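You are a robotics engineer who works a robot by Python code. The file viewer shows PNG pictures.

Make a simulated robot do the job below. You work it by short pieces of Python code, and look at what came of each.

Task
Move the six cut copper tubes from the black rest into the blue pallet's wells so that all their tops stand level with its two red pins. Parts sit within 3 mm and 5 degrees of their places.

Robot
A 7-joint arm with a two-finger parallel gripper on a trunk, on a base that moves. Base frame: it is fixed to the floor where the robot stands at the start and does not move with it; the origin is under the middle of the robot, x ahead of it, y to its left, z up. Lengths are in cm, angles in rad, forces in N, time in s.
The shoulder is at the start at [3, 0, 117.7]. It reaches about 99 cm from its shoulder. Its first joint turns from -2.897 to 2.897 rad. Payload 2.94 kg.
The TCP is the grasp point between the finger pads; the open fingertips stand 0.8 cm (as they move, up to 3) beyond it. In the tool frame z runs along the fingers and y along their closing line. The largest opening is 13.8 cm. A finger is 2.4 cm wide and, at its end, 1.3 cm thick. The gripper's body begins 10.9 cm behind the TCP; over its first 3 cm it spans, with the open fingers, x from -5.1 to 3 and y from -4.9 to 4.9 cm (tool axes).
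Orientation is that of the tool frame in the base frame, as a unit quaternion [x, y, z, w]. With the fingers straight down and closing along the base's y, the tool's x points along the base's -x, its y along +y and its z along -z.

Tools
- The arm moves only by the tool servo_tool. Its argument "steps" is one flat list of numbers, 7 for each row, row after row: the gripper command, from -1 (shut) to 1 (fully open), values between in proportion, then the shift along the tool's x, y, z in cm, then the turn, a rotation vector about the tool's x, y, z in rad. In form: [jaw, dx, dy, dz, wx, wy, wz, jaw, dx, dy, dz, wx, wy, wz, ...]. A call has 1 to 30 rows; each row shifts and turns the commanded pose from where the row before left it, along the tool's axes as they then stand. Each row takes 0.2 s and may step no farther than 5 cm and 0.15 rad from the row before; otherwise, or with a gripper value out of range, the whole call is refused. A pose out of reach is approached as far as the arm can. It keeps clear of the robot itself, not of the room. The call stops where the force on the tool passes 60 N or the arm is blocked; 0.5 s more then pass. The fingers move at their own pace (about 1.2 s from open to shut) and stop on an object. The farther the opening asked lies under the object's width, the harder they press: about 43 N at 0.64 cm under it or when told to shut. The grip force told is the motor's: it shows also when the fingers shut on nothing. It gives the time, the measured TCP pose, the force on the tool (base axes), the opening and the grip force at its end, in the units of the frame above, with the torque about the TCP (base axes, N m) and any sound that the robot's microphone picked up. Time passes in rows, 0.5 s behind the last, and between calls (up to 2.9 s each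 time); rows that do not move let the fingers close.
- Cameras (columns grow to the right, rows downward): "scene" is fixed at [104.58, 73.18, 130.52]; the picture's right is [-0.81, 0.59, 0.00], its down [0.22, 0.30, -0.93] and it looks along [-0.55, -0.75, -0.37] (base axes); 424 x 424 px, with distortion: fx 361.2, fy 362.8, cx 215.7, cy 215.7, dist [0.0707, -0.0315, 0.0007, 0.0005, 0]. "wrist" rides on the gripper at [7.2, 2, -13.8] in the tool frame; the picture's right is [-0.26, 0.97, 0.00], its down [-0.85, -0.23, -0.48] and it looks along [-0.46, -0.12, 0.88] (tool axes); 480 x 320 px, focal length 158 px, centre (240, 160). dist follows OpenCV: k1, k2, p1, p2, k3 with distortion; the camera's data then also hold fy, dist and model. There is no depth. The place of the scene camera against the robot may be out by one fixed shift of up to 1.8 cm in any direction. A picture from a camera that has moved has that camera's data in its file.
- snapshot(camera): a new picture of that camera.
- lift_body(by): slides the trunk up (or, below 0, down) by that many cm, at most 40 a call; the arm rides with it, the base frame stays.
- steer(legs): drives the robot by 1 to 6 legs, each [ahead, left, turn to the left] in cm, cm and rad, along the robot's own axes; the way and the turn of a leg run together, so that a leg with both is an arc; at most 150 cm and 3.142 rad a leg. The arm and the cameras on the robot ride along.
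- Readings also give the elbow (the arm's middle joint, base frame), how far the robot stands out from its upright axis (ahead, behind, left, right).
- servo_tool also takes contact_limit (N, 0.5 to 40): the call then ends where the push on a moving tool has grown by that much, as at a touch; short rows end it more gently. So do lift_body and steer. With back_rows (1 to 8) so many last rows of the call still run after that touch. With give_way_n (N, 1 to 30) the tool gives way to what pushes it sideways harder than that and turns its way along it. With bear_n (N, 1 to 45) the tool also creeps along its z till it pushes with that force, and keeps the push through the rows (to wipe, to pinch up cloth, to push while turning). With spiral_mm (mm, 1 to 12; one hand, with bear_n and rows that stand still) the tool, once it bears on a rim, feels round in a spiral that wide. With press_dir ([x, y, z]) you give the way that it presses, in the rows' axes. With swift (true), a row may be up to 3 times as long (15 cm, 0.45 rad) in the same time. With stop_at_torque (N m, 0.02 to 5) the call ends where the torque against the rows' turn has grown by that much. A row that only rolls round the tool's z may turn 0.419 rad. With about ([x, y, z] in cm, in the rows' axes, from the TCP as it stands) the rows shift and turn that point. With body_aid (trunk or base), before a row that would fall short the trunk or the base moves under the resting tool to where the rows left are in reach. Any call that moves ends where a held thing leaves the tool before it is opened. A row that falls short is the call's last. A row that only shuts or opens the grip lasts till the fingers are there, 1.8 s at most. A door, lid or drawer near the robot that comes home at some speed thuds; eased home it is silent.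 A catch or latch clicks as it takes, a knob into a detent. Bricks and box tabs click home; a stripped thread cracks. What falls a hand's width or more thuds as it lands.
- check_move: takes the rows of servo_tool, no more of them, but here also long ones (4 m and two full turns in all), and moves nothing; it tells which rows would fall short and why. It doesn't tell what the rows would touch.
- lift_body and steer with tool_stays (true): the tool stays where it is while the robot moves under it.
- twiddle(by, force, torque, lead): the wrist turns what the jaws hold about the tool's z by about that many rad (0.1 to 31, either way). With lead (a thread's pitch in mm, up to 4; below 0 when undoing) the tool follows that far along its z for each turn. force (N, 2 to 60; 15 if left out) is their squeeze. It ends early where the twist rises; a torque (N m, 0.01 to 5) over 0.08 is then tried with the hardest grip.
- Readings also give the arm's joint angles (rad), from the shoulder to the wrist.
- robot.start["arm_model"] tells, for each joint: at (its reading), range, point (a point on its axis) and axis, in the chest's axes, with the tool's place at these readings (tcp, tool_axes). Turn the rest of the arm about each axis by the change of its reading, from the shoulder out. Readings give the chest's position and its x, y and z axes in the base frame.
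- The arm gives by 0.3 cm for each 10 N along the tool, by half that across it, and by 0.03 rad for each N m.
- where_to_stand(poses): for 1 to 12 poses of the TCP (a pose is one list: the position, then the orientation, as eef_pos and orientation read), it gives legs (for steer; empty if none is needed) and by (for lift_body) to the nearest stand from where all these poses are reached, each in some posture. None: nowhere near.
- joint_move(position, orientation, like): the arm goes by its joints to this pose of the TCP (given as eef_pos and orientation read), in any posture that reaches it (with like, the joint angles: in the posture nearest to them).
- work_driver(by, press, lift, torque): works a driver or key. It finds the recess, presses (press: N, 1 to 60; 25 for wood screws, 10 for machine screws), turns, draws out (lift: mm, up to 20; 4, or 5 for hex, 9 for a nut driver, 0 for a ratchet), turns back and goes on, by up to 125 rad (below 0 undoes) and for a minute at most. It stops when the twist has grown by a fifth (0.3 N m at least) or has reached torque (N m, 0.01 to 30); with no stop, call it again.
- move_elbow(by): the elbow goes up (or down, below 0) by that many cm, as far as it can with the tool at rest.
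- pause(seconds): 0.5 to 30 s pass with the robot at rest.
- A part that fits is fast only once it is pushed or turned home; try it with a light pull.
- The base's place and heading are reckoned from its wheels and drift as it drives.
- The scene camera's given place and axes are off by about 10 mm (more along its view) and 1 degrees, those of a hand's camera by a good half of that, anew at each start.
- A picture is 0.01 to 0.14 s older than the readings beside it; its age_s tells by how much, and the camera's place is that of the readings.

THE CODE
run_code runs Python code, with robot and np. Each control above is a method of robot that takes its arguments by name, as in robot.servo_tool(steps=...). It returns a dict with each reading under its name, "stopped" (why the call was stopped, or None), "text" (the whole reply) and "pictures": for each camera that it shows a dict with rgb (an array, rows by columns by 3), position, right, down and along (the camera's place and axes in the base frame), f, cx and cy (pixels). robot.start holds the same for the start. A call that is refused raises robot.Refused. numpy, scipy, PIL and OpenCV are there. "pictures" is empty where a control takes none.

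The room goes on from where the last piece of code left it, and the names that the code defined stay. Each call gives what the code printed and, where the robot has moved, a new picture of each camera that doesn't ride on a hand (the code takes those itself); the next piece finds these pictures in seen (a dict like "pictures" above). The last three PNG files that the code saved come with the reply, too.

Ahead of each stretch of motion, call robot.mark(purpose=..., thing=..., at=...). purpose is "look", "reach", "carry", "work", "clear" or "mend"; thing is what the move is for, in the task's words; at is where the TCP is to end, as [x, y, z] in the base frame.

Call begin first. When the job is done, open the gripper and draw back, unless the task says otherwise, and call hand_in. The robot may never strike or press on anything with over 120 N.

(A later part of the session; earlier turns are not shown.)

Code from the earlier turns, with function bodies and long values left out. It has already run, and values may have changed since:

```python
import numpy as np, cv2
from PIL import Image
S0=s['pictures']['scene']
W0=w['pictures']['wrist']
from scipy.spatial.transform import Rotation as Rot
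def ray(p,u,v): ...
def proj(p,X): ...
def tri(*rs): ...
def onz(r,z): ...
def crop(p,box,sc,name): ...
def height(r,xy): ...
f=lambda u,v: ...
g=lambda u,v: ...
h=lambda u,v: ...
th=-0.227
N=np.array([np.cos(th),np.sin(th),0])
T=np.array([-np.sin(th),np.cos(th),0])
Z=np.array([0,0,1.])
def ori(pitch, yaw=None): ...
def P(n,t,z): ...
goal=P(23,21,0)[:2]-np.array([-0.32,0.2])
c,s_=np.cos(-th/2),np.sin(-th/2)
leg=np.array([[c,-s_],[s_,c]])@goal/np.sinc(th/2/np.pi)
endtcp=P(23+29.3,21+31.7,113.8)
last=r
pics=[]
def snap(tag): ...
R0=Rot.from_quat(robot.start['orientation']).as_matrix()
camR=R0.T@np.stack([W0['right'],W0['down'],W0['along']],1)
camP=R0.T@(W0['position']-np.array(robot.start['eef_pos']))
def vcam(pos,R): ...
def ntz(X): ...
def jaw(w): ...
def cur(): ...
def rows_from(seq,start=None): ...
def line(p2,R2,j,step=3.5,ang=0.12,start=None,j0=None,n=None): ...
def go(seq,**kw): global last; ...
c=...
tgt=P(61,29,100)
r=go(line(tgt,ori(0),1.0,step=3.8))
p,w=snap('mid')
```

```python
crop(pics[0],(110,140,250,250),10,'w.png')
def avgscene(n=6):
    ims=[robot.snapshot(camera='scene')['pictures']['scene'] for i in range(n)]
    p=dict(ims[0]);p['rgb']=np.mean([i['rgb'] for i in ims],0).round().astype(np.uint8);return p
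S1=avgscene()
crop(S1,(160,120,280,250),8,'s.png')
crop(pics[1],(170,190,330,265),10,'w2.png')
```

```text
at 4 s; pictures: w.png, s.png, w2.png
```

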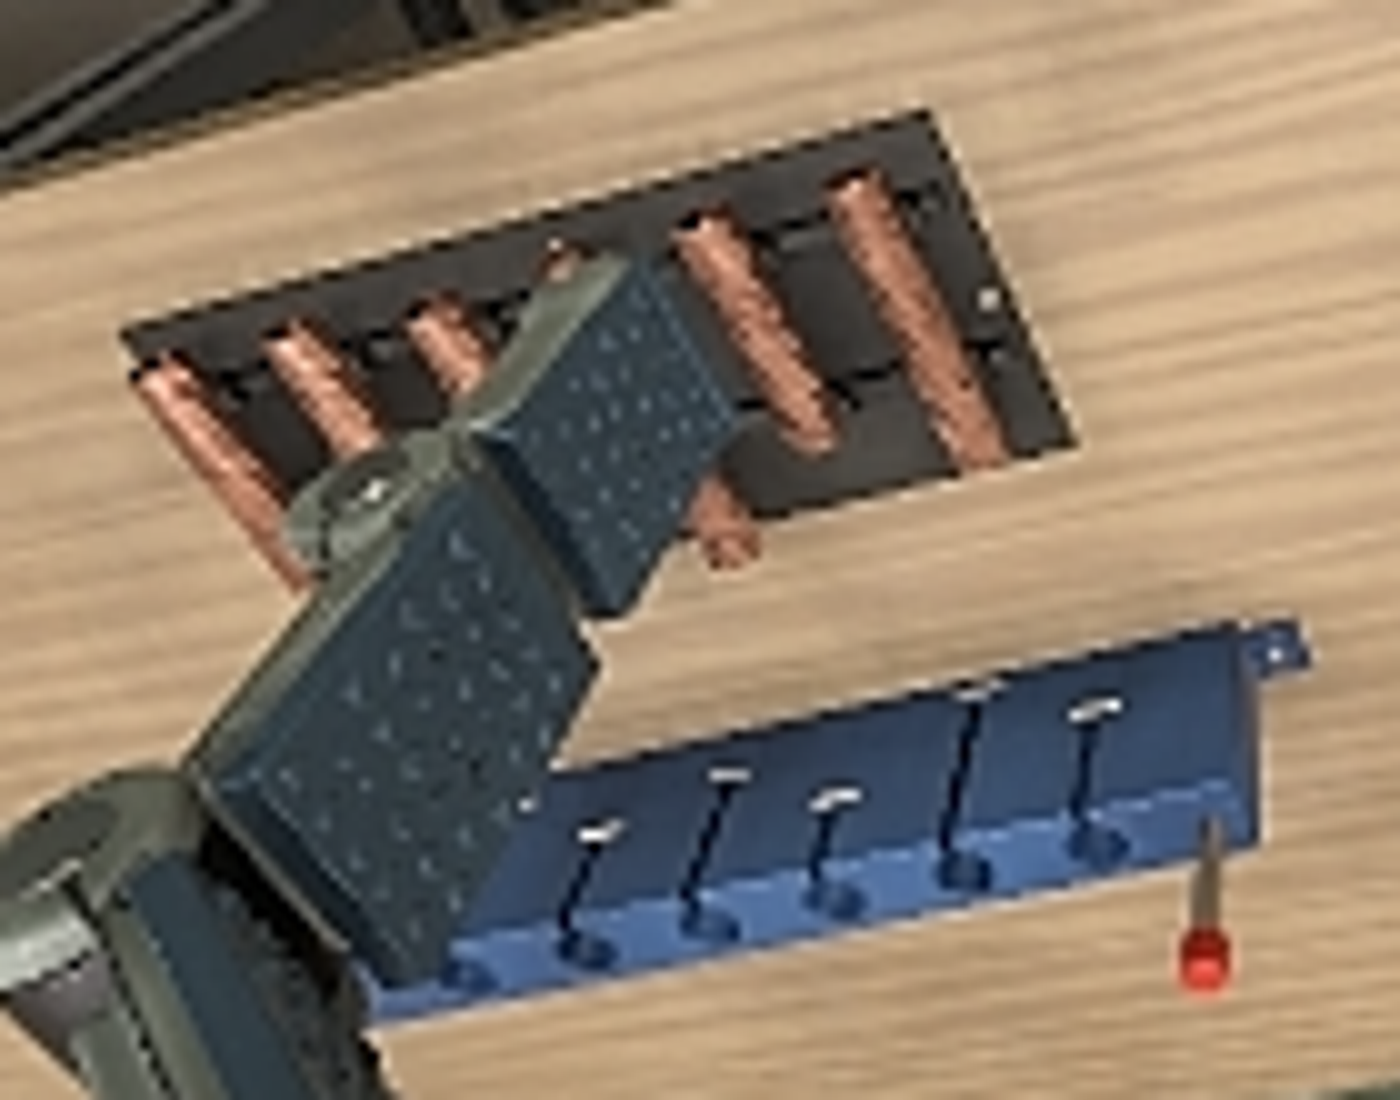

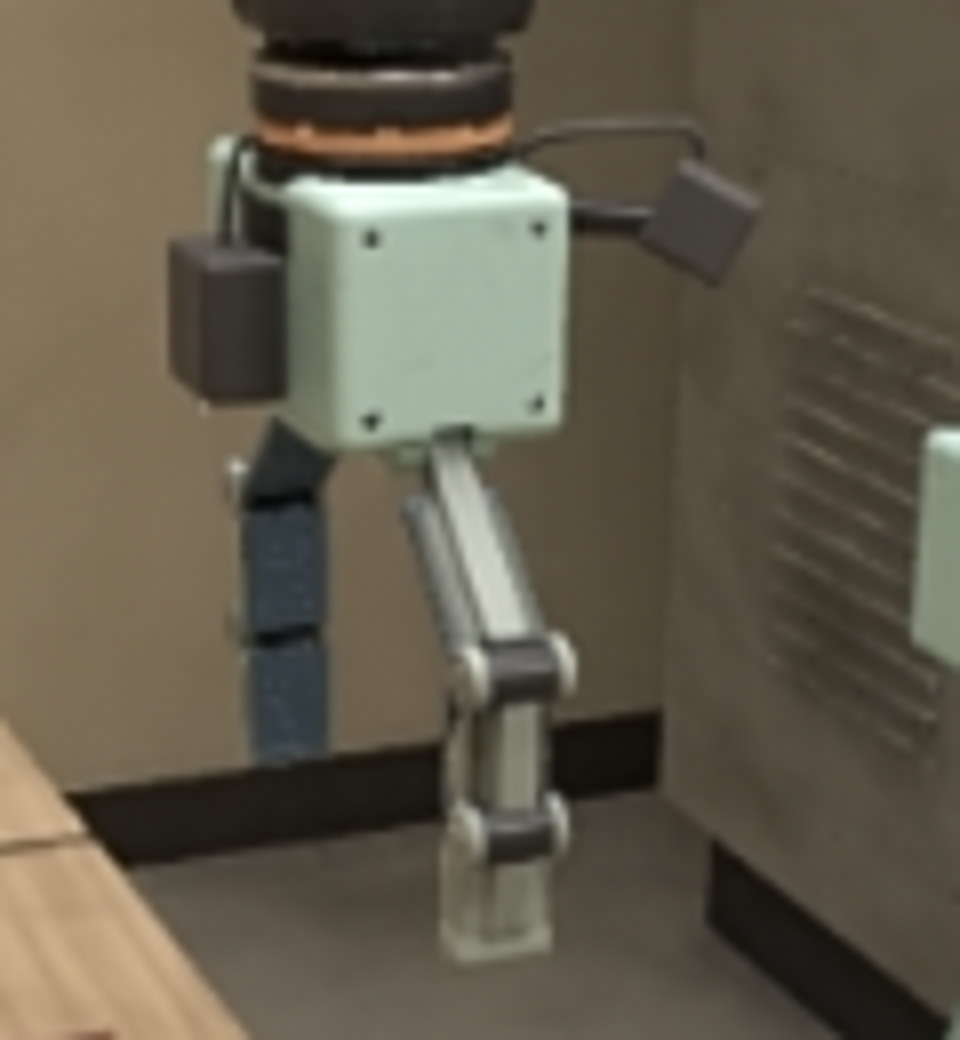

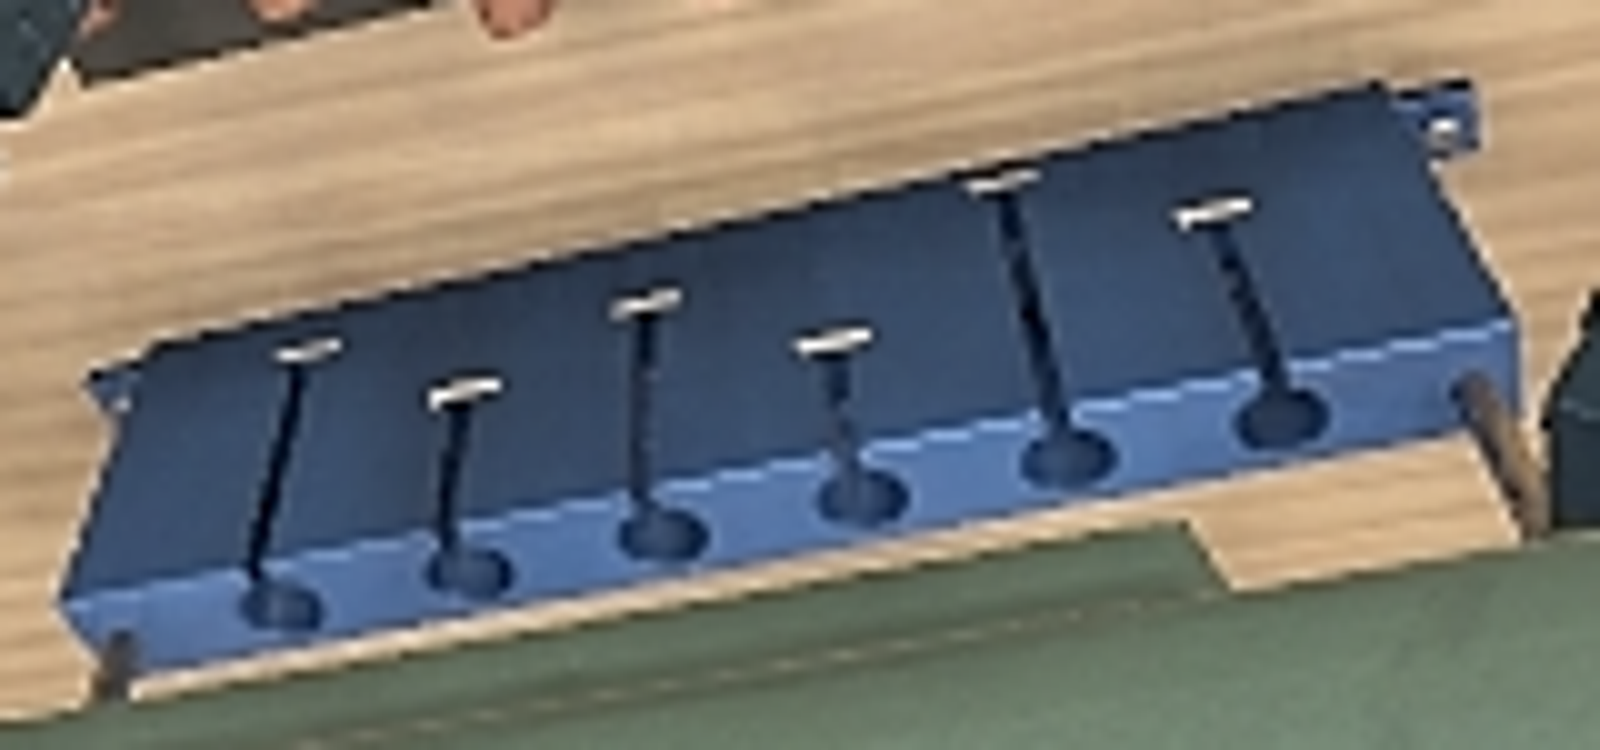

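```python
from scipy.optimize import least_squares
obs=[]  # (view, name, u, v, sigma)
def add(view,org,sc,d,sig=0.4):
    for k,(U,V) in d.items(): obs.append((view,k,org[0]+U/sc,org[1]+V/sc,sig))
add(0,(110,140),10,{'pl--':(118,331),'pl-+':(930,110),'pl++':(1078,444),'scr':(988,297),'m1':(601,832),'m2':(729,776),'m3':(836,797),'m4':(977,692),'m5':(1096,711),'w1':(585,951),'w2':(711,925),'w3':(836,899),'w4':(965,872),'w5':(1099,845),'pt-+':(1228,786),'pt++':(1260,843),'pb-+':(1236,620),'tab+':(1275,653),'pin+':(1205,973)})
add(1,(170,190),10,{'m0':(309,352),'m1':(465,392),'m2':(646,304),'m3':(835,342),'m4':(1003,182),'m5':(1213,214),'w0':(282,607),'w1':(470,572),'w2':(664,535),'w3':(863,497),'w4':(1069,458),'w5':(1283,417),'pt--':(61,606),'pt-+':(1514,321),'pb-+':(1384,80),'pb--':(152,346),'tab+':(1443,131)})
add(1,(140,100),7,{'pl--':(73,368),'pl-+':(1009,101),'pl++':(1070,500),'pl+-':(270,690),'scr':(1025,326)})
add('s',(30,190),5,{'pl++':(603,726),'pl-+':(933,638),'pl+-':(471,367),'scr':(771,668)},0.6)
add('s',(50,205),6,{'pt+-':(84,212),'pt--':(175,202),'w0':(138,264),'w1':(143,321),'w2':(152,383),'w3':(162,455),'pt++':(130,755),'pt-+':(262,716),'pb++':(160,980),'pb-+':(291,945),'tab+':(230,977),'pin+':(169,527),'pin-':(113,83)},0.6)
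add('t',(140,100),7,{'f+-':(240,457),'f--':(305,572),'f++':(1135,232),'f-+':(1142,370)},0.6)
add('s1',(160,120),8,{'f--':(252,765),'f+-':(328,757)},0.8)
prior={'pn':(86.4,5),'pt':(21,5),'pyaw':(0,.1),'ptop':(90.8,5),'phl':(18.5,3),'phw':(1.8,1),'pitch':(5.1,1),'pinoff':(17.5,2),'pintop':(96.7,3),'zt':(83,3),'tab':(20,2),
 'rn':(68,5),'rt':(23,5),'ryaw':(0,.1),'rhl':(15,3),'rhw':(7,2),'rz':(0.3,.1),'scr':(14,2),'fx':(1.15,.1),'fy':(6.9,.05),'fz':(0.8,.1)}
for i in range(6): prior['m%d'%i]=(86,5)
for a in 'xyz':
    prior['cp'+a]=(0,.4);prior['cr'+a]=(0,.008);prior['sp'+a]=(0,1.5);prior['sr'+a]=(0,.02)
sg={'+':1,'-':-1}
def palpt(v,a,b,z):
    c,s=np.cos(v['pyaw']),np.sin(v['pyaw']);return P(v['pn']+a*c-b*s,v['pt']+a*s+b*c,z)
def restpt(v,a,b,z):
    c,s=np.cos(v['ryaw']),np.sin(v['ryaw']);return P(v['rn']+a*c-b*s,v['rt']+a*s+b*c,z)
def feat(v,k):
    if k[:2]=='pl': return restpt(v,sg[k[2]]*v['rhw'],sg[k[3]]*v['rhl'],v['zt']+v['rz'])
    if k=='scr': return restpt(v,0,v['scr'],v['zt']+v['rz']+.15)
    if k=='scr-': return restpt(v,0,-v['scr'],v['zt']+v['rz']+.15)
    if k[:2]=='pt': return palpt(v,sg[k[2]]*v['phw'],sg[k[3]]*v['phl'],v['ptop'])
    if k[:2]=='pb': return palpt(v,sg[k[2]]*v['phw'],sg[k[3]]*v['phl'],v['zt'])
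    if k[:3]=='tab': return palpt(v,0,sg[k[3]]*v['tab'],v['zt']+.5)
    if k[:3]=='pin': return palpt(v,0,sg[k[3]]*v['pinoff'],v['pintop'])
    if k[0]=='m': return palpt(v,-v['phw']-.03,(int(k[1])-2.5)*v['pitch'],v[k])
    if k[0]=='w': return palpt(v,0,(int(k[1])-2.5)*v['pitch'],v['ptop'])
    if k[0]=='e': return palpt(v,-v['phw'],(int(k[1])-2.5)*v['pitch'],v['ptop'])
    if k[0]=='f': return np.array([sg[k[1]]*v['fx'],sg[k[2]]*v['fy'],v['fz']])
vec=lambda v,k:np.array([v.get(k+a,0.) for a in 'xyz'])
def tcam(v):
    M=Rot.from_rotvec(vec(v,'cr')).as_matrix()@camR
    return dict(position=camP+vec(v,'cp'),right=M[:,0],down=M[:,1],along=M[:,2],f=158.3,cx=240,cy=160)
def toolpose(v,i):
    p=pics[i];i=i%len(pics)
    Rm=np.stack([p['right'],p['down'],p['along']],1)@camR.T
    pos=p['position']-Rm@camP
    return pos+vec(v,'dp%d'%i),Rot.from_rotvec(vec(v,'dr%d'%i)).as_matrix()@Rm
def wcam(v,i):
    pos,Rm=toolpose(v,i);c=tcam(v)
    return dict(position=pos+Rm@c['position'],right=Rm@c['right'],down=Rm@c['down'],along=Rm@c['along'],f=158.3,cx=240,cy=160,rgb=pics[i]['rgb'])
def scam(v):
    c=dict(S0);Rm=Rot.from_rotvec(vec(v,'sr'))
    for k in ('right','down','along'): c[k]=Rm.apply(S0[k])
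    c['position']=S0['position']+vec(v,'sp');return c
extra_res=[]
def fit(show=True):
    for i in set(o[0] for o in obs if isinstance(o[0],int)):
        for a in 'xyz': prior.setdefault('dp%d'%i+a,(0,.06));prior.setdefault('dr%d'%i+a,(0,.002))
    ks=list(prior);x0=np.array([prior[k][0] for k in ks],float);sd=np.array([prior[k][1] for k in ks])
    def res(x):
        v=dict(zip(ks,x));out=[];cams={}
        for view,k,u,w_,s in obs:
            if view not in cams: cams[view]=wcam(v,view) if isinstance(view,int) else tcam(v) if view=='t' else scam(v)
            X=feat(v,k)
            if isinstance(view,str) and len(view)>1:
                pos,Rm=toolpose(v,int(view[1:]));X=pos+Rm@X
            out+=list((proj(cams[view],X)[0]-[u,w_])/s)
        for e in extra_res: out+=list(e(v))
        return np.r_[out,(x-x0)/sd]
    xs=np.array([globals().get('V',{}).get(k,prior[k][0]) for k in ks],float)
    o=least_squares(res,xs,x_scale=sd,loss='soft_l1',f_scale=2)
    v=dict(zip(ks,o.x));se=dict(zip(ks,np.sqrt(np.diag(np.linalg.inv(o.jac.T@o.jac)))))
    if show:
        print(' '.join('%s=%.3f(%.3f)'%(k,v[k],se[k]) for k in ks if k[0]!='d'))
        rr=o.fun[:2*len(obs)].reshape(-1,2);print('rms',rr.std(),[(ob[:2],x.round(1).tolist()) for ob,x in zip(obs,rr) if abs(x).max()>2])
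    return v
V=fit()
print([round(V['pintop']-V['m%d'%i],2) for i in range(6)])
for i in range(2): print(toolpose({},i)[0],pics[i]['tcp'])
```

```text
pn=87.989(0.196) pt=23.666(0.158) pyaw=0.021(0.005) ptop=90.028(0.200) phl=17.820(0.099) phw=1.718(0.037) pitch=4.988(0.030) pinoff=16.759(0.141) pintop=95.978(0.202) zt=82.233(0.224) tab=19.042(0.123) rn=69.534(0.131) rt=23.373(0.133) ryaw=0.018(0.005) rhl=14.869(0.087) rhw=6.895(0.049) rz=0.310(0.076) scr=14.258(0.107) fx=1.146(0.034) fy=6.926(0.045) fz=0.818(0.098) m0=83.729(0.261) m1=86.175(0.238) m2=84.623(0.248) m3=86.958(0.232) m4=83.029(0.254) m5=85.436(0.238) cpx=0.567(0.085) crx=-0.004(0.003) spx=0.681(0.474) srx=0.013(0.004) cpy=0.314(0.073) cry=-0.002(0.004) spy=0.010(0.361) sry=0.009(0.004) cpz=-0.479(0.150) crz=0.003(0.004) spz=-0.809(0.393) srz=0.020(0.005)
rms 0.4112633627896705 []
[np.float64(12.25), np.float64(9.8), np.float64(11.35), np.float64(9.02), np.float64(12.95), np.float64(10.54)]
[ 62.88  39.59 113.86] [ 63.03  39.67 113.94]
[66.08 14.52 99.96] [66.04 14.65 99.87]
at 4 s; pictures: none, as the robot has not moved
```

```python
from scipy.ndimage import map_coordinates, gaussian_filter
for i in range(3): print(robot.snapshot(camera='wrist')['pictures']['wrist']['position'])
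def sil(cam,A,B,rad,s):
    ax=(B-A)/np.linalg.norm(B-A);c=cam['position']-A;c=c-ax*(c@ax);d=np.linalg.norm(c);c/=d;e=np.cross(ax,c)
    k=rad/d
    return [A+np.outer(s,B-A)+rad*(k*c+g*np.sqrt(1-k*k)*e) for g in (1,-1)]
def edgepts(cam,img,A,B,rad,s,w=2.5,minc=8):
    out=[];mid=proj(cam,A+np.outer(s,B-A))
    for S_ in sil(cam,A,B,rad,s):
        q=proj(cam,S_);d=q[-1]-q[0];d/=np.linalg.norm(d);nn=np.array([-d[1],d[0]])
        if nn@(q[0]-mid[0])<0: nn=-nn
        for x in q:
            o=np.arange(-w,w+.01,.1)
            pr=np.mean([map_coordinates(img,[(x[1]+o*nn[1]+k*d[1])-.5,(x[0]+o*nn[0]+k*d[0])-.5],order=1) for k in (-1,-.5,0,.5,1)],0)
            g=-(pr[10:]-pr[:-10]);j=np.argmax(g)
            if g[j]>minc and 0<j<len(g)-1: out.append(x+o[j+5]*nn)
    return np.array(out)
def circ(C,ax,rad,n=40):
    ax=ax/np.linalg.norm(ax);a=np.cross(ax,[.3,.5,.8]);a/=np.linalg.norm(a);b=np.cross(ax,a);t_=np.linspace(0,2*np.pi,n)
    return C+rad*(np.outer(np.cos(t_),a)+np.outer(np.sin(t_),b))
def cyl(cam,A,B,rad): return [circ(A,B-A,rad),circ(B,B-A,rad)]+sil(cam,A,B,rad,np.array([0,1.]))
def overlay(cam,lines,box,sc,name,rgb=None):
    im=np.array(Image.fromarray(cam['rgb'] if rgb is None else rgb).crop(box).resize((int((box[2]-box[0])*sc),int((box[3]-box[1])*sc)),Image.BICUBIC))
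    for L in lines:
        q=(proj(cam,L)-box[:2])*sc-.5
        cv2.polylines(im,[np.round(q*16).astype(np.int32)],False,(0,255,0),1,cv2.LINE_AA,4)
    Image.fromarray(im).save(name)
c1=wcam(V,1);cs=scam(V);cs['rgb']=S1['rgb']
hh=lambda u,v:(140+u/7,100+v/7)
tubes=[]
for i,(s1,s2,w1,w2) in enumerate([((541,342),(724,309),(265,638),(128,398)),((547,388),(752,352),(410,625),(278,355)),((524,450),(774,400),(570,636),(440,327)),((538,508),(821,447),(715,610),(598,267)),((657,546),(857,505),(833,482),(768,220)),((633,630),(902,568),(1003,503),(945,170))]):
    B,e1=tri(ray(cs,*g(*s1)),ray(c1,*hh(*w1)));A,e2=tri(ray(cs,*g(*s2)),ray(c1,*hh(*w2)))
    print(i,ntz(A),ntz(B),np.linalg.norm(A-B).round(2),np.round([e1[0],e2[0]],2));tubes.append([A,B])
E=[]
for i,(A,B) in enumerate(tubes):
    for cam,s in ((c1,np.linspace(.05,.8 if i else .25,16)),(cs,np.linspace(.3,.9,12))):
        if cam is cs and i<3: continue
        for q in edgepts(cam,cam['rgb'][...,0].astype(float),A,B,.8,s,w=2): E.append((i,ray(cam,*q)))
def res(x):
    out=[]
    for i,(o,d) in E:
        A=P(68,x[3+i],x[0]);ax=N+x[2]*T;m=np.cross(ax,d);m/=np.linalg.norm(m);out.append(abs((o-A)@m)-x[1])
    return out
o=least_squares(res,[85,.8,0.02]+[ntz((A+B)/2)[1] for A,B in tubes],loss='soft_l1',f_scale=.04);print(o.x.round(3).tolist(),np.std(o.fun))
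tx=o.x
for i,(A,B) in enumerate(tubes):
    tubes[i]=[P(X@N,tx[3+i]+(X@N-68)*tx[2],tx[0]) for X in (A,B)]
overlay(c1,sum([cyl(c1,A,B,tx[1]) for A,B in tubes],[])+[circ(feat(V,'w%d'%i),Z,.95) for i in range(6)],(140,100,340,280),7,'w.png')
overlay(cs,sum([cyl(cs,A,B,tx[1]) for A,B in tubes],[])+[circ(feat(V,'w%d'%i),Z,.95) for i in range(6)],(50,210,230,380),7,'s.png')
```

```text
[ 59.51  18.   113.78]
[ 59.51  18.   113.78]
[ 59.51  18.   113.78]
0 [63.59 11.   84.66] [73.26 10.71 84.36] 9.68 [0.02 0.01]
1 [63.5  15.89 84.57] [73.91 15.8  84.54] 10.41 [0.   0.01]
2 [63.88 20.83 84.57] [75.91 20.8  84.39] 12.03 [0.01 0.04]
3 [63.22 25.87 84.74] [76.16 25.85 84.42] 12.95 [0.04 0.09]
4 [63.19 30.8  84.63] [72.07 30.75 84.64] 8.89 [0.01 0.08]
5 [63.03 35.78 84.64] [74.29 35.81 84.59] 11.26 [0.   0.13]
[84.561, 0.733, 0.014, 10.868, 15.776, 20.725, 25.84, 30.795, 35.874] 0.13262789983046752
at 4 s; pictures: w.png, s.png
```

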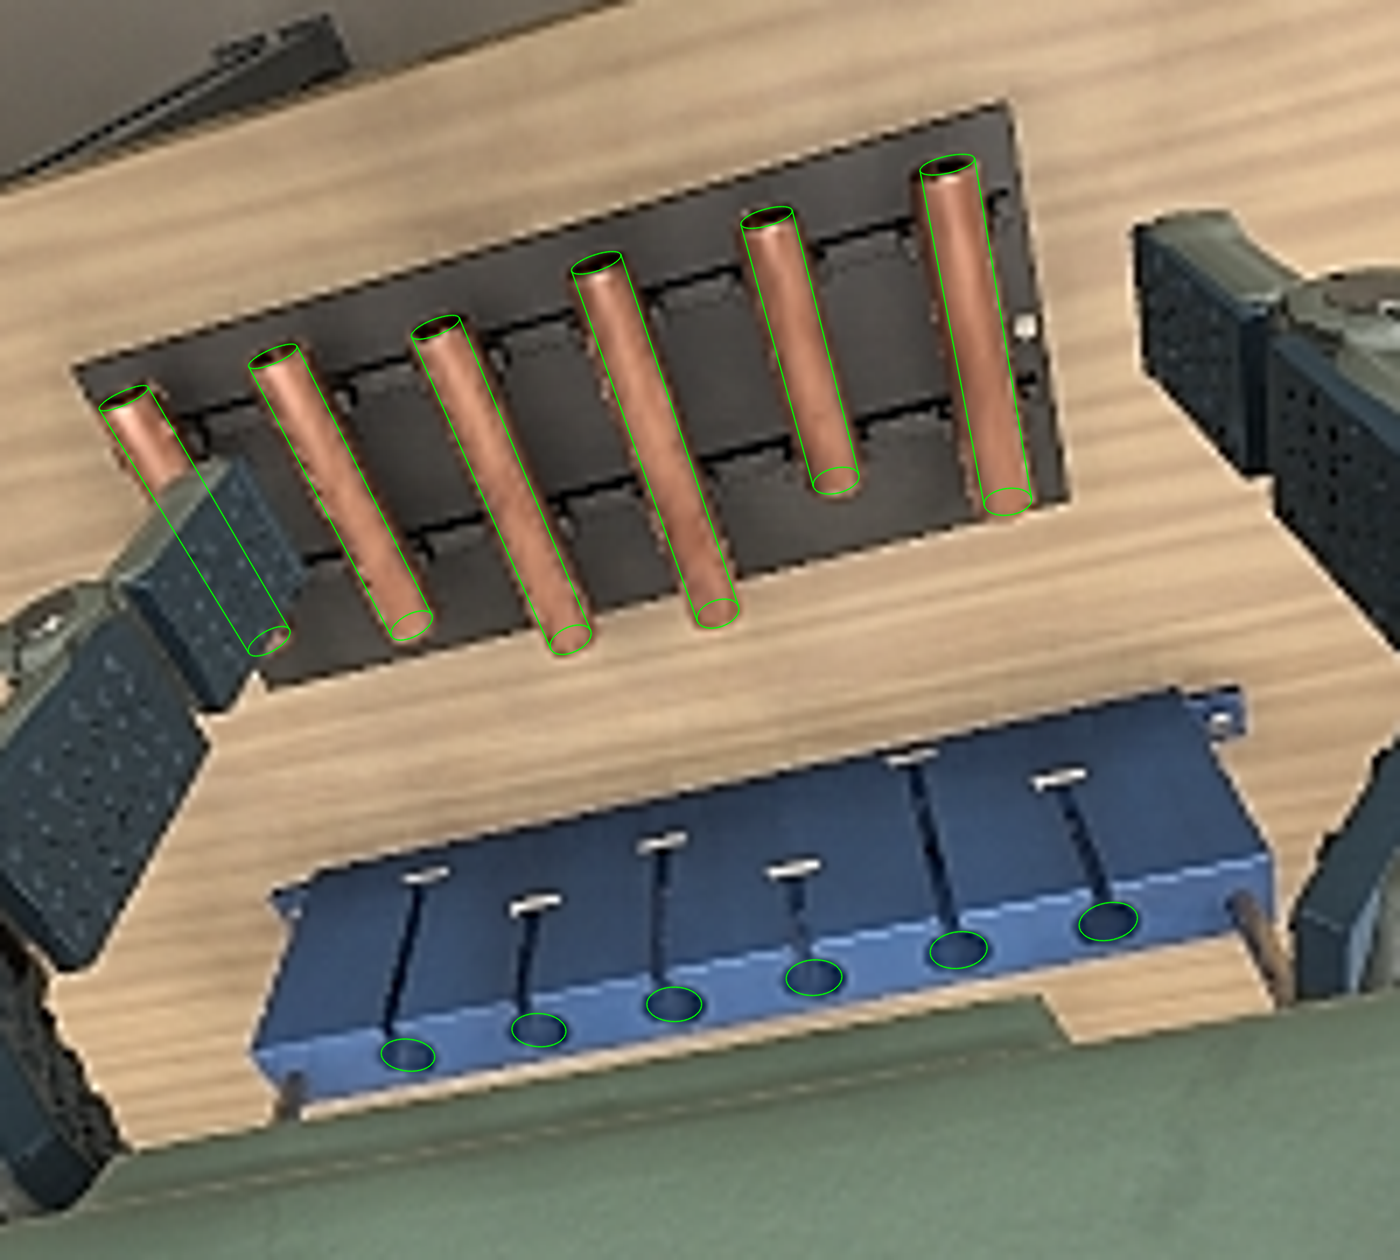

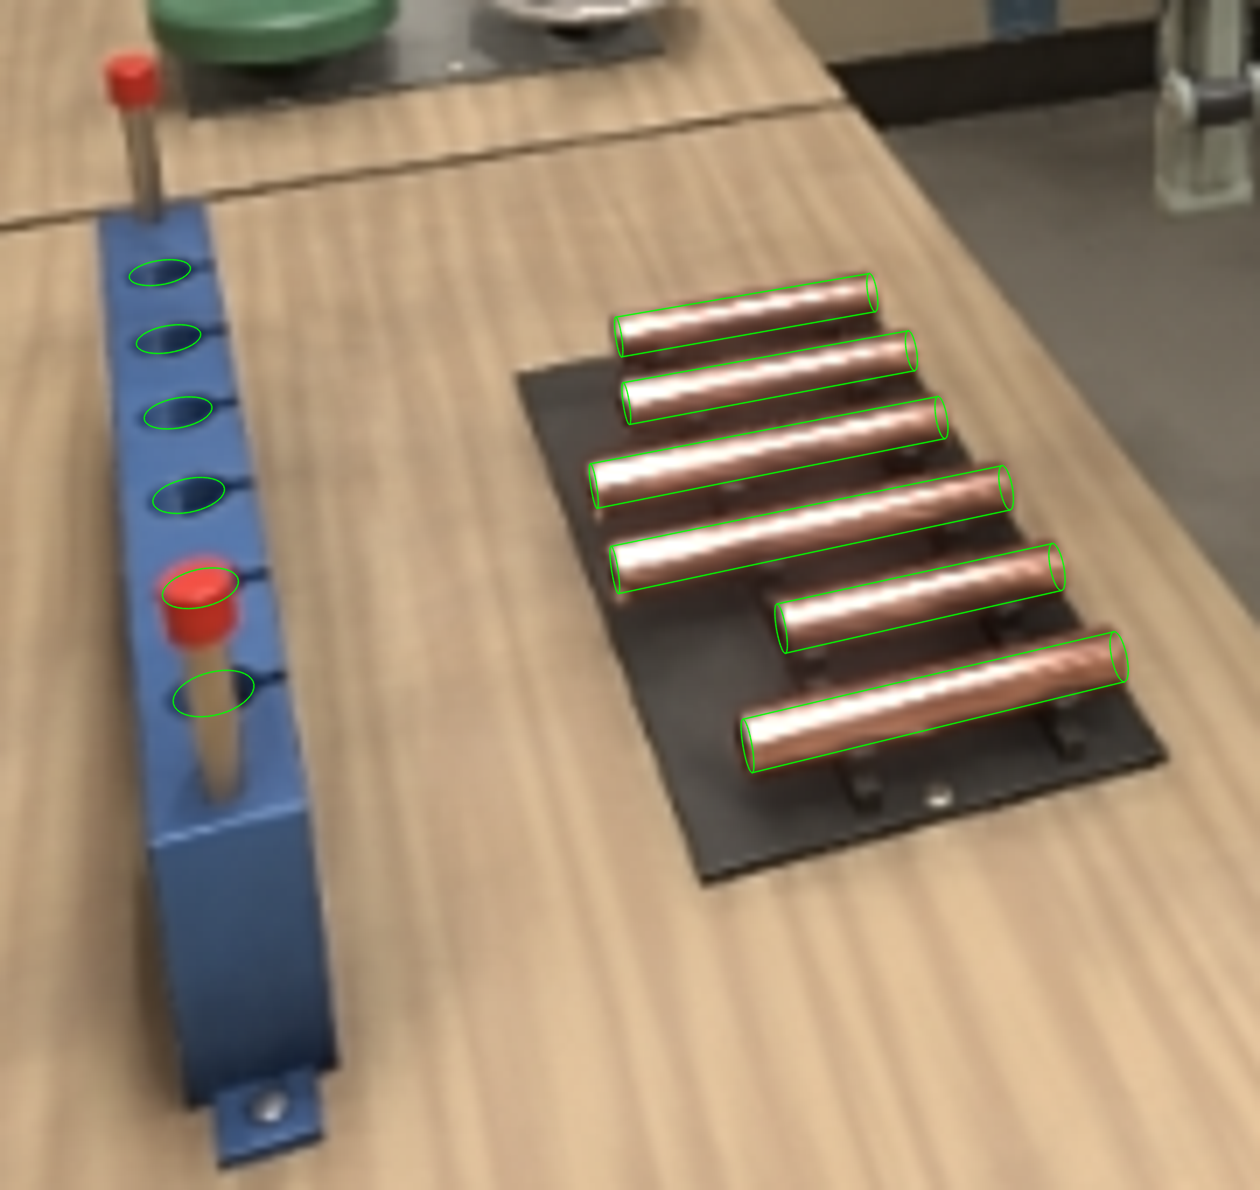

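```python
yaw=th+0.017
Rp=ori(-25,yaw)
G=P(73.4,25.9,84.5)
tgt=G-Rp.apply([0,0,2.0])+4.5*Z
robot.mark(purpose='reach',thing='longest copper tube on the black rest',at=tgt.tolist())
r=go(line(tgt,Rp,jaw(3.8),n=7))
p,w=snap('pre3')
S2=avgscene()
crop(p,(0,0,480,320),3,'w.png')
crop(p,(150,60,330,220),7,'w2.png')
crop(S2,(100,190,200,310),9,'s.png')
```

```text
t 6.1 stop None ntz [74.22 25.87 90.71] err [-0.02 -0.05 -0.1 ] rot [-0.21  0.11  0.28] F [-0.49 -0.11  0.  ] M [0.0, 0.01, 0.02] w 3.82 0.1 q [-0.059, 0.941, 0.033, 1.361, 0.007, 1.274, 0.073] chest [27.64, 15.01, 117.66]
["joints allow a turn about the tool's z of: [3.491, -3.665]"]
at 6 s; pictures: scene, w.png, w2.png, s.png
```

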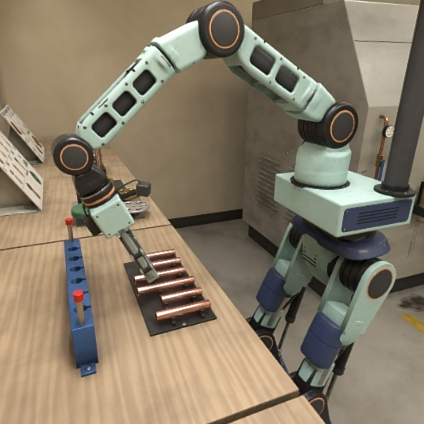

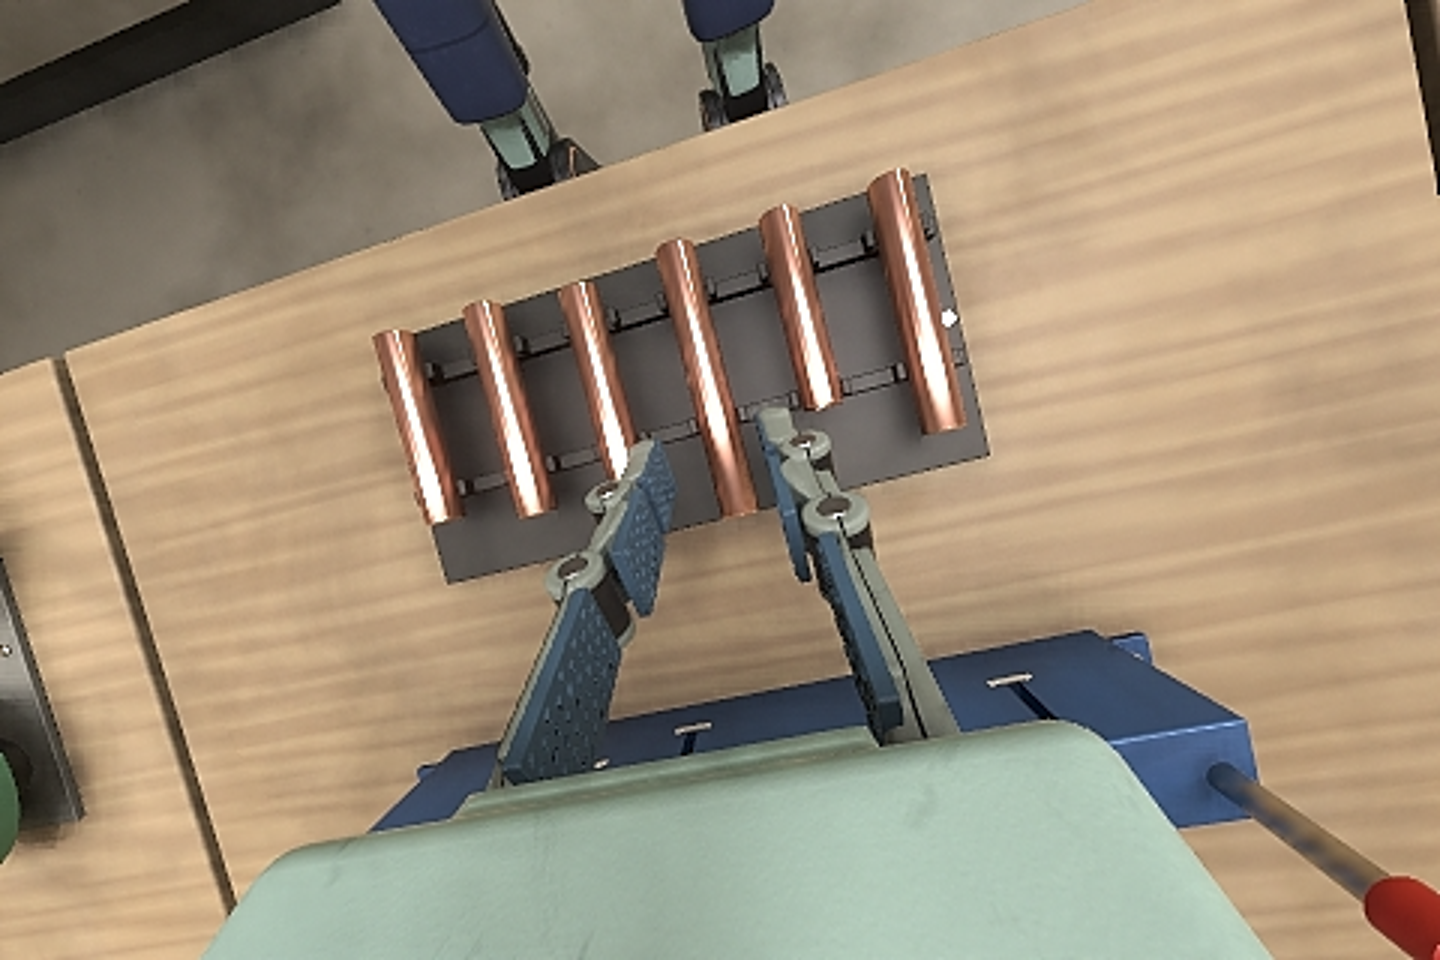

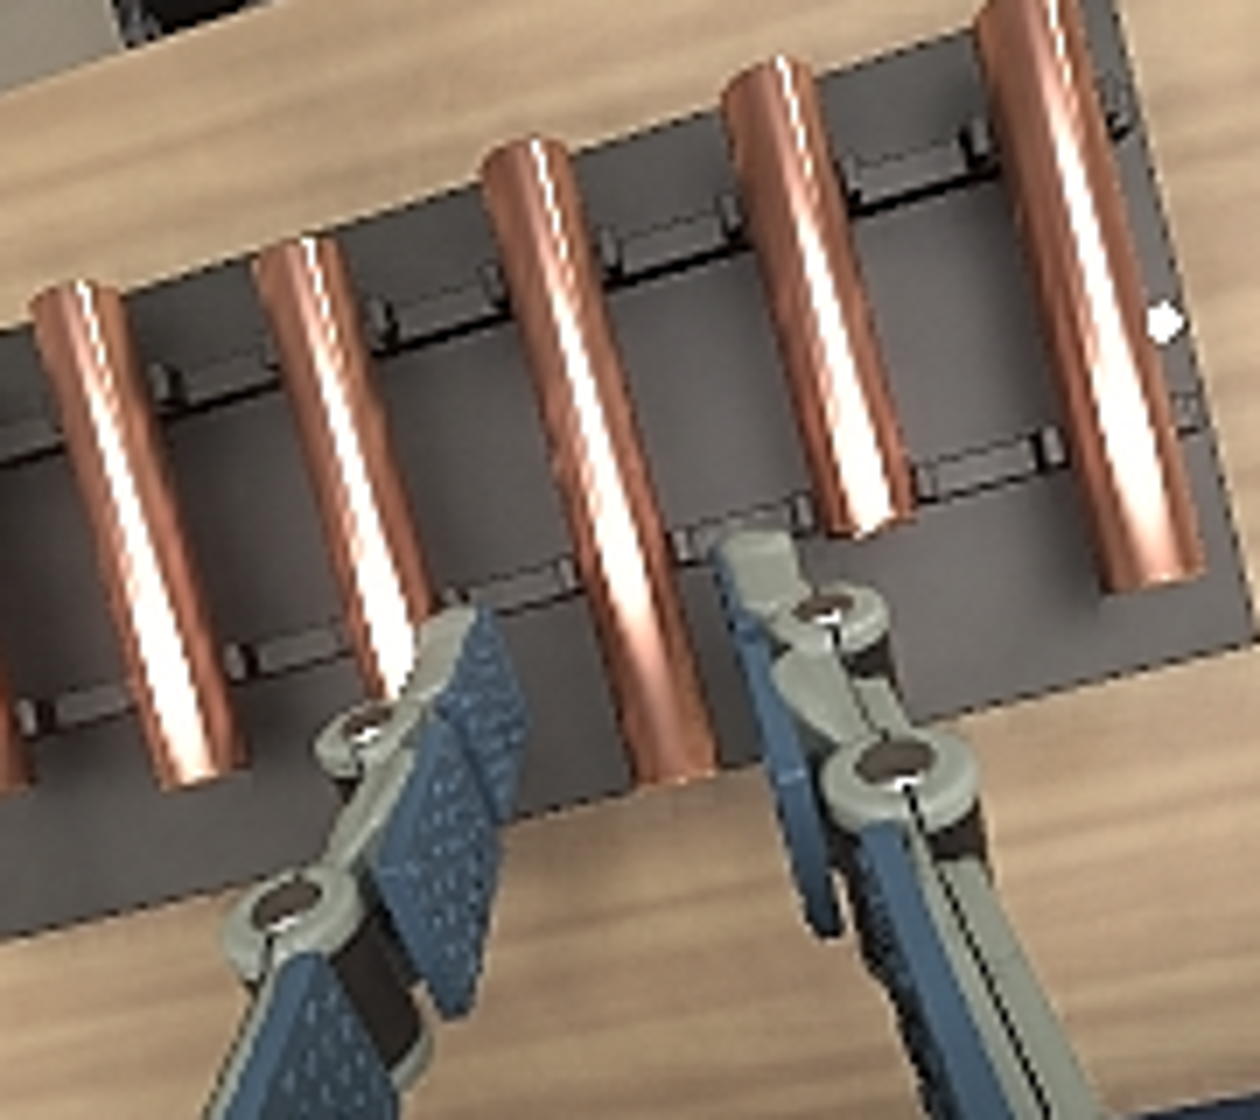

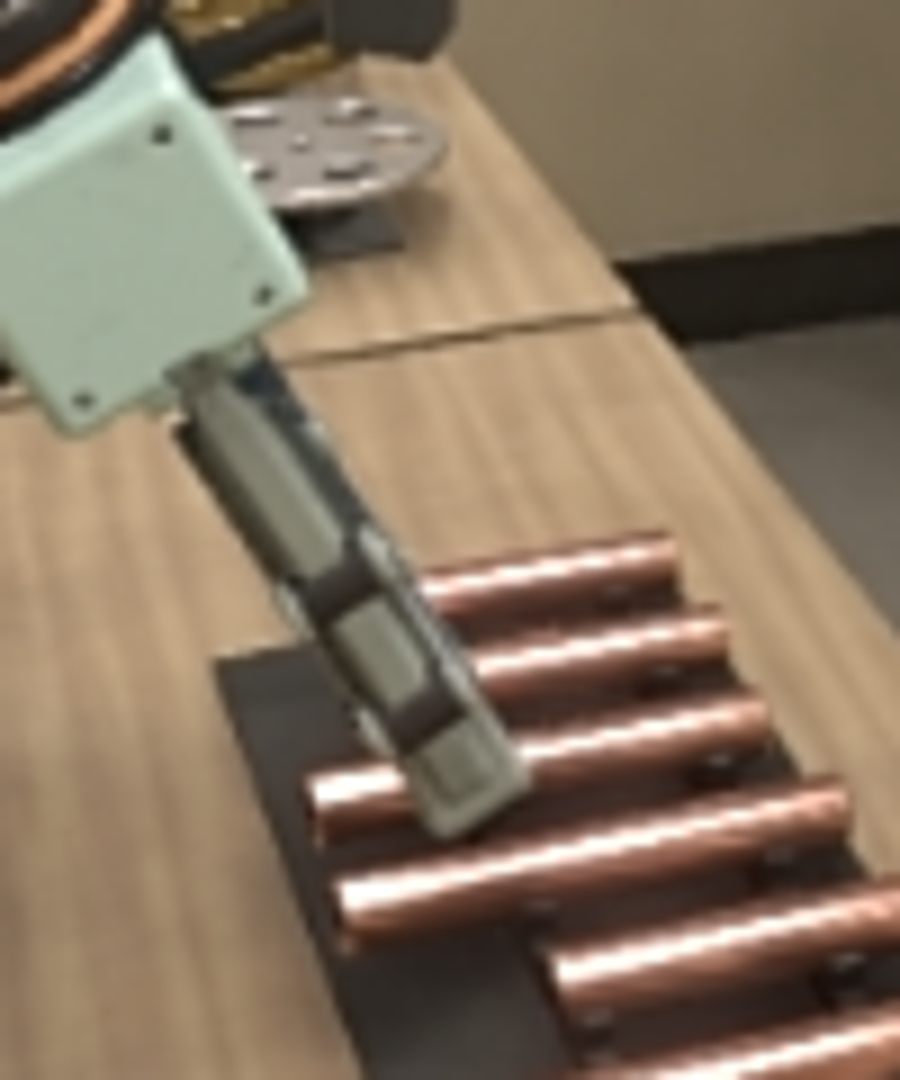

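```python
add(2,(0,0),3,{'pl-+':(926,173),'pl++':(990,455),'pl+-':(448,584),'scr':(949,318),'m5':(1010,681),'m2':(693,729),'pb-+':(1091,629),'pb--':(453,751),'pt-+':(1247,721)},0.45)
prior.update({'gy':(1.91,.05),'gz':(2.8,.5),'sy':(4.8,.3),'sx':(2,.5),'sz1':(-11.7,1),'sz2':(-16,2)})
_feat=feat
def feat(v,k):
    if k[0]=='g': return np.array([sg[k[1]]*v['fx'],sg[k[2]]*v['gy'],v['gz']])
    if k[0]=='b': return np.array([sg[k[1]]*v['sx'],v['sy'],v['sz'+k[2]]])
    return _feat(v,k)
add('t',(150,60),7,{'g+-':(487,606),'g--':(530,705),'g++':(712,545)},0.6)
add('s1',(160,120),8,{'b-1':(371,421),'b+1':(537,404),'b-2':(371,237),'b+2':(539,229)},0.4)
add('s2',(100,190),9,{'b-1':(83,400),'b+1':(264,294),'b+2':(161,134)},0.4)
V=fit()
c2=wcam(V,2);c1=wcam(V,1);cs=scam(V);cs['rgb']=S1['rgb']
h2=lambda u,v:(150+u/7,60+v/7)
for q in [(930,472),(938,502),(1035,440),(1042,470),(255,645),(262,675),(640,235),(650,265)]:
    print(ntz(onz(ray(c2,*h2(*q)),V['zt']+1.4)))
def edgepts2(cam,A,B,rad,s,w=2.5,minc=6):
    im=cam['rgb'].astype(float);img=255*(im[...,0]-im[...,1])/(im[...,0]+im[...,1]+40)
    return edgepts(cam,img,A,B,rad,s,w,minc)
E=[]
for i,(A,B) in enumerate(tubes):
    for cam,s in ((c1,np.linspace(.05,.8 if i else .25,16)),(cs,np.linspace(.3,.9,12)),(c2,np.linspace(.1,.9 if i!=2 else .6,16))):
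        if cam is cs and i<3: continue
        for q in edgepts2(cam,A,B,.88,s,w=2.5): E.append((i,ray(cam,*q)))
o=least_squares(res,tx,loss='soft_l1',f_scale=.04);print(o.x.round(3).tolist(),np.std(o.fun))
tx=o.x
for i,(A,B) in enumerate(tubes):
    tubes[i]=[P(X@N,tx[3+i]+(X@N-68)*tx[2],tx[0]) for X in (A,B)]
overlay(c2,sum([cyl(c2,A,B,.9) for A,B in tubes],[]),(110,45,340,205),6.5,'w.png')
overlay(cs,sum([cyl(cs,A,B,.9) for A,B in tubes],[])+[circ(feat(V,'w%d'%i),Z,1.05) for i in range(6)],(50,210,230,380),7,'s.png')
```

```text
pn=88.017(0.111) pt=23.432(0.103) pyaw=0.018(0.004) ptop=89.981(0.138) phl=17.873(0.073) phw=1.727(0.035) pitch=4.996(0.023) pinoff=16.824(0.130) pintop=95.931(0.155) zt=82.126(0.149) tab=19.079(0.101) rn=69.544(0.078) rt=23.162(0.089) ryaw=0.015(0.004) rhl=14.928(0.063) rhw=6.931(0.035) rz=0.320(0.066) scr=14.376(0.077) fx=1.116(0.030) fy=6.929(0.043) fz=0.804(0.092) m0=83.690(0.202) m1=86.133(0.178) m2=84.529(0.170) m3=86.900(0.174) m4=82.955(0.192) m5=85.309(0.159) cpx=0.562(0.075) crx=-0.002(0.002) spx=0.897(0.314) srx=0.012(0.003) cpy=0.376(0.057) cry=-0.002(0.003) spy=-0.046(0.281) sry=0.008(0.003) cpz=-0.495(0.131) crz=0.006(0.003) spz=-0.820(0.331) srz=0.017(0.004) gy=1.938(0.036) gz=3.137(0.165) sy=4.764(0.174) sx=2.103(0.031) sz1=-12.196(0.156) sz2=-16.395(0.168)
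rms 0.4493514040825309 []
[71.24 32.16 83.53]
[71.88 32.19 83.53]
[71.13 34.32 83.53]
[71.75 34.32 83.53]
[71.34 17.14 83.53]
[72.02 17.12 83.53]
[65.03 27.49 83.53]
[65.68 27.55 83.53]
[84.51, 0.996, 0.013, 10.671, 15.647, 20.651, 25.701, 30.638, 35.697] 0.09883613592443961
at 6 s; pictures: w.png, s.png
```

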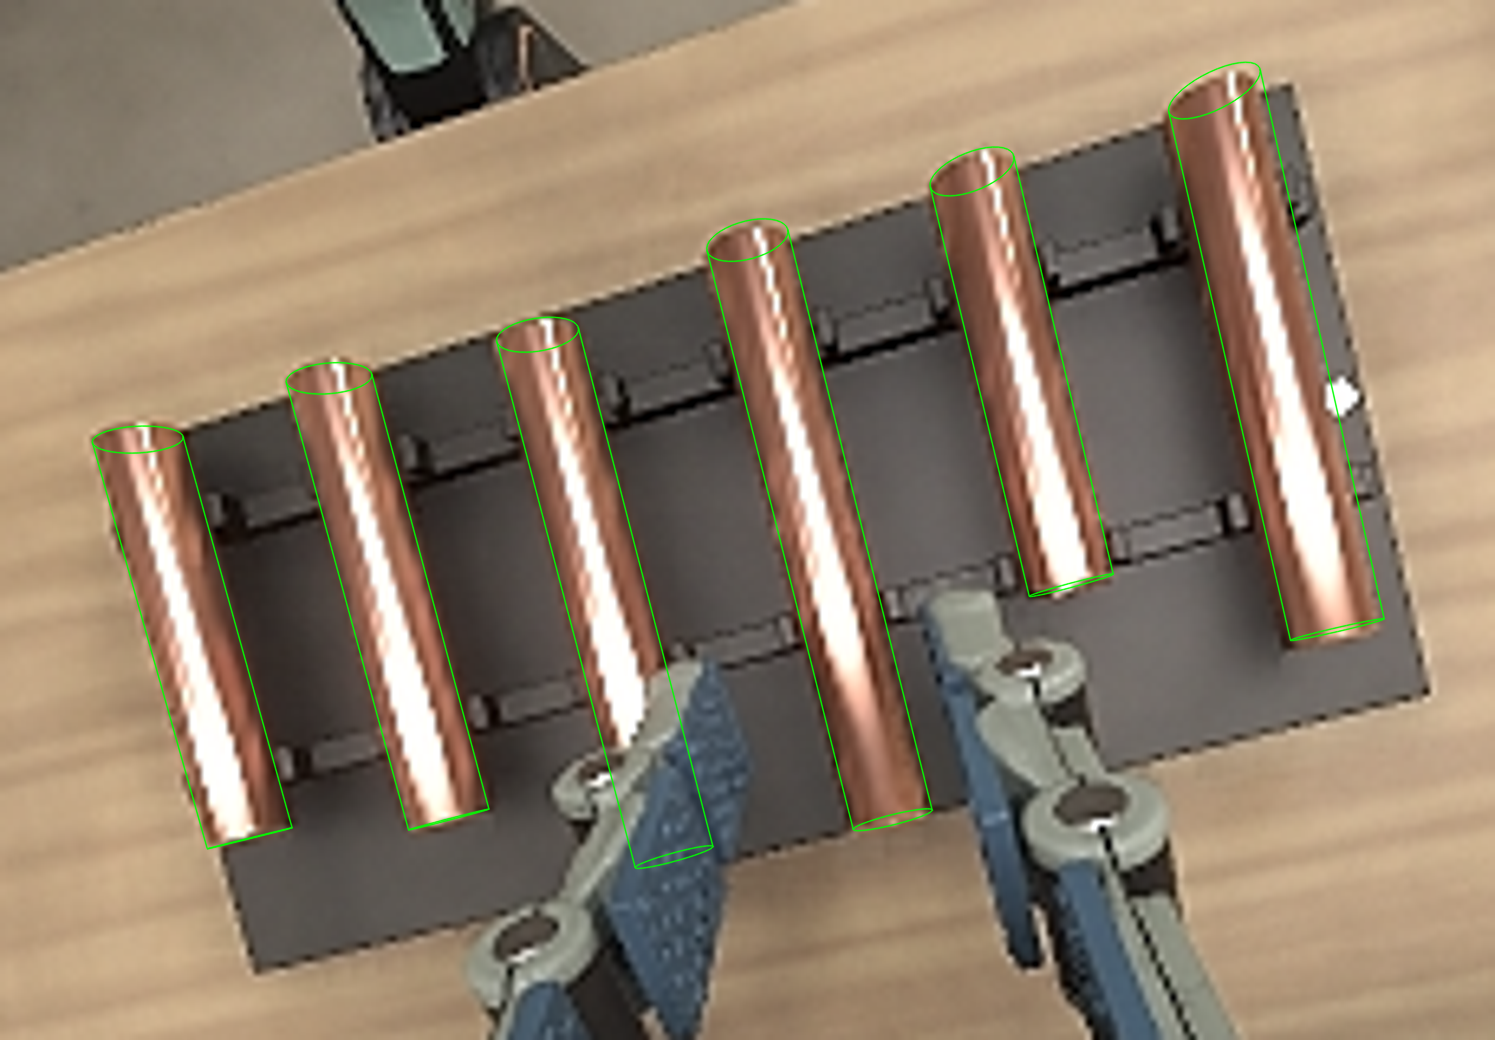

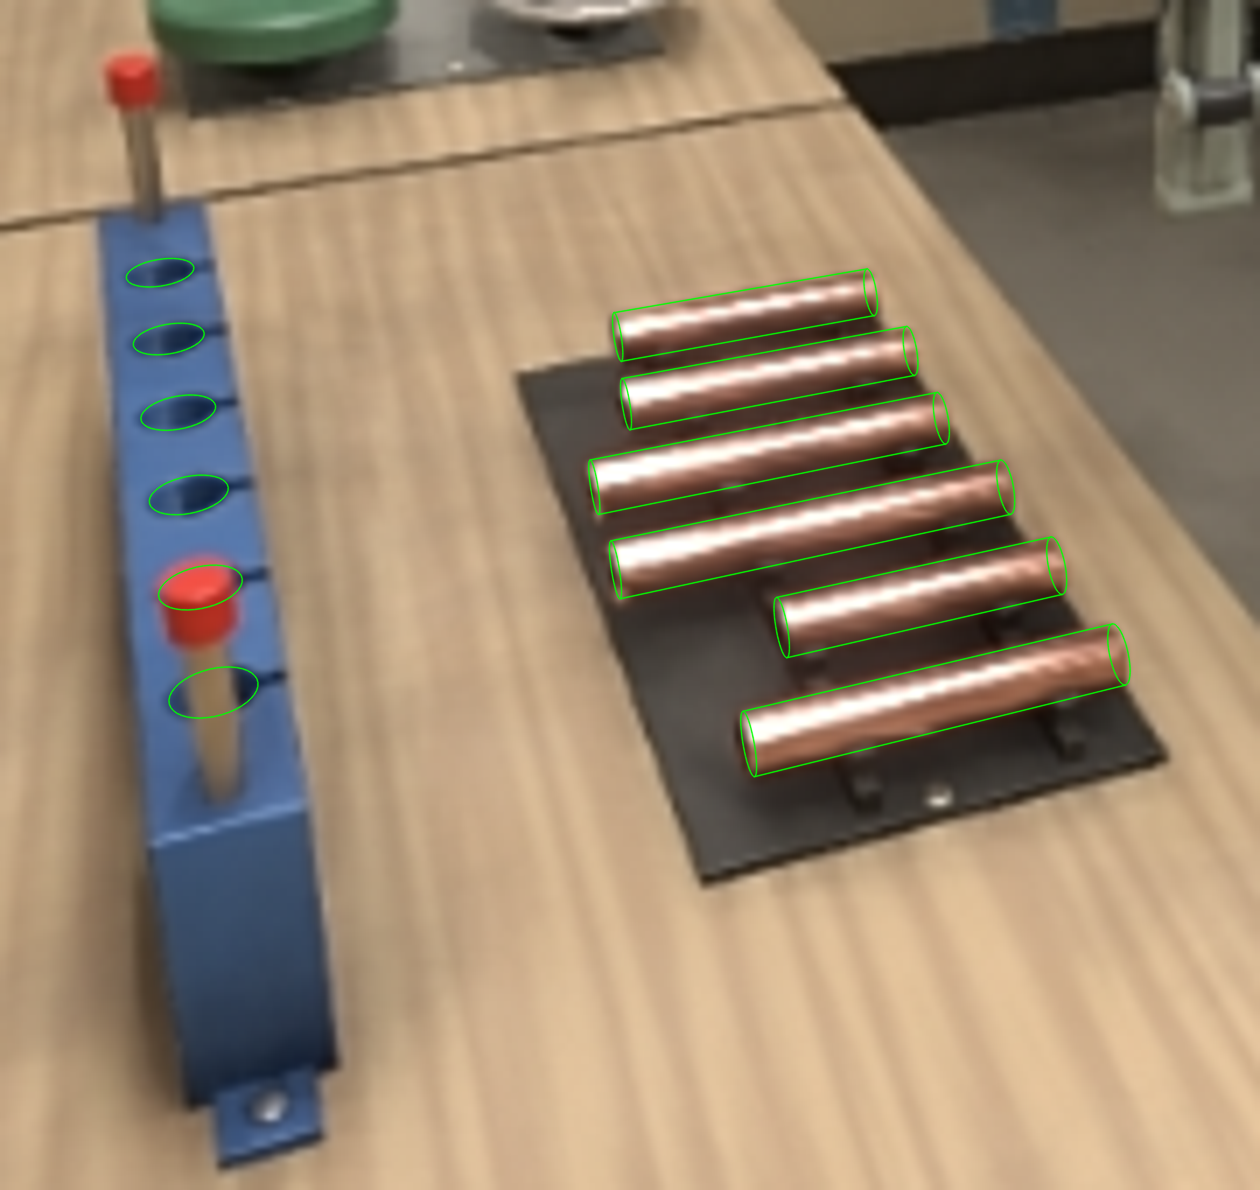

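```python
yaw=th+0.014
Rp=ori(-25,yaw)
def tubeG(i,n): return P(n,tx[3+i]+(n-68)*tx[2],tx[0])
G=tubeG(3,73.7)
tgt=G-Rp.apply([0,0,2.0])
robot.mark(purpose='reach',thing='longest copper tube on the black rest',at=tgt.tolist())
r=go(line(tgt,Rp,jaw(3.8),n=4))
if r['stopped'] is None and np.linalg.norm(r['force'])<4:
    p0,R0_=cur()
    r=go([(p0,R0_,-1.0)])
p,w=snap('grip3')
c=wcam(V,-1)
overlay(c,sum([cyl(c,A,B,.9) for A,B in tubes],[]),(110,20,370,220),5.5,'w.png')
```

```text
t 7.4 stop None ntz [74.62 25.7  86.5 ] err [ 0.07 -0.08  0.18] rot [-0.04 -0.36  0.01] F [-0.16  0.27  0.1 ] M [0.01, 0.01, -0.04] w 3.82 0.0 q [-0.061, 1.026, 0.031, 1.332, 0.005, 1.215, 0.072] chest [27.63, 15.02, 117.66]
["joints allow a turn about the tool's z of: [3.491, -3.665]"]
t 8.1 stop None ntz [74.62 25.7  86.51] err [0.   0.   0.01] rot [-0.14  0.01  0.09] F [-0.23  0.56 -0.6 ] M [0.02, -0.01, -0.01] w 1.9 42.6 q [-0.061, 1.025, 0.031, 1.333, 0.005, 1.213, 0.072] chest [27.63, 15.02, 117.65]
['mean force: [-0.09, 0.26, 0.38]', "joints allow a turn about the tool's z of: [3.491, -3.665]"]
at 8 s; pictures: scene, w.png
```

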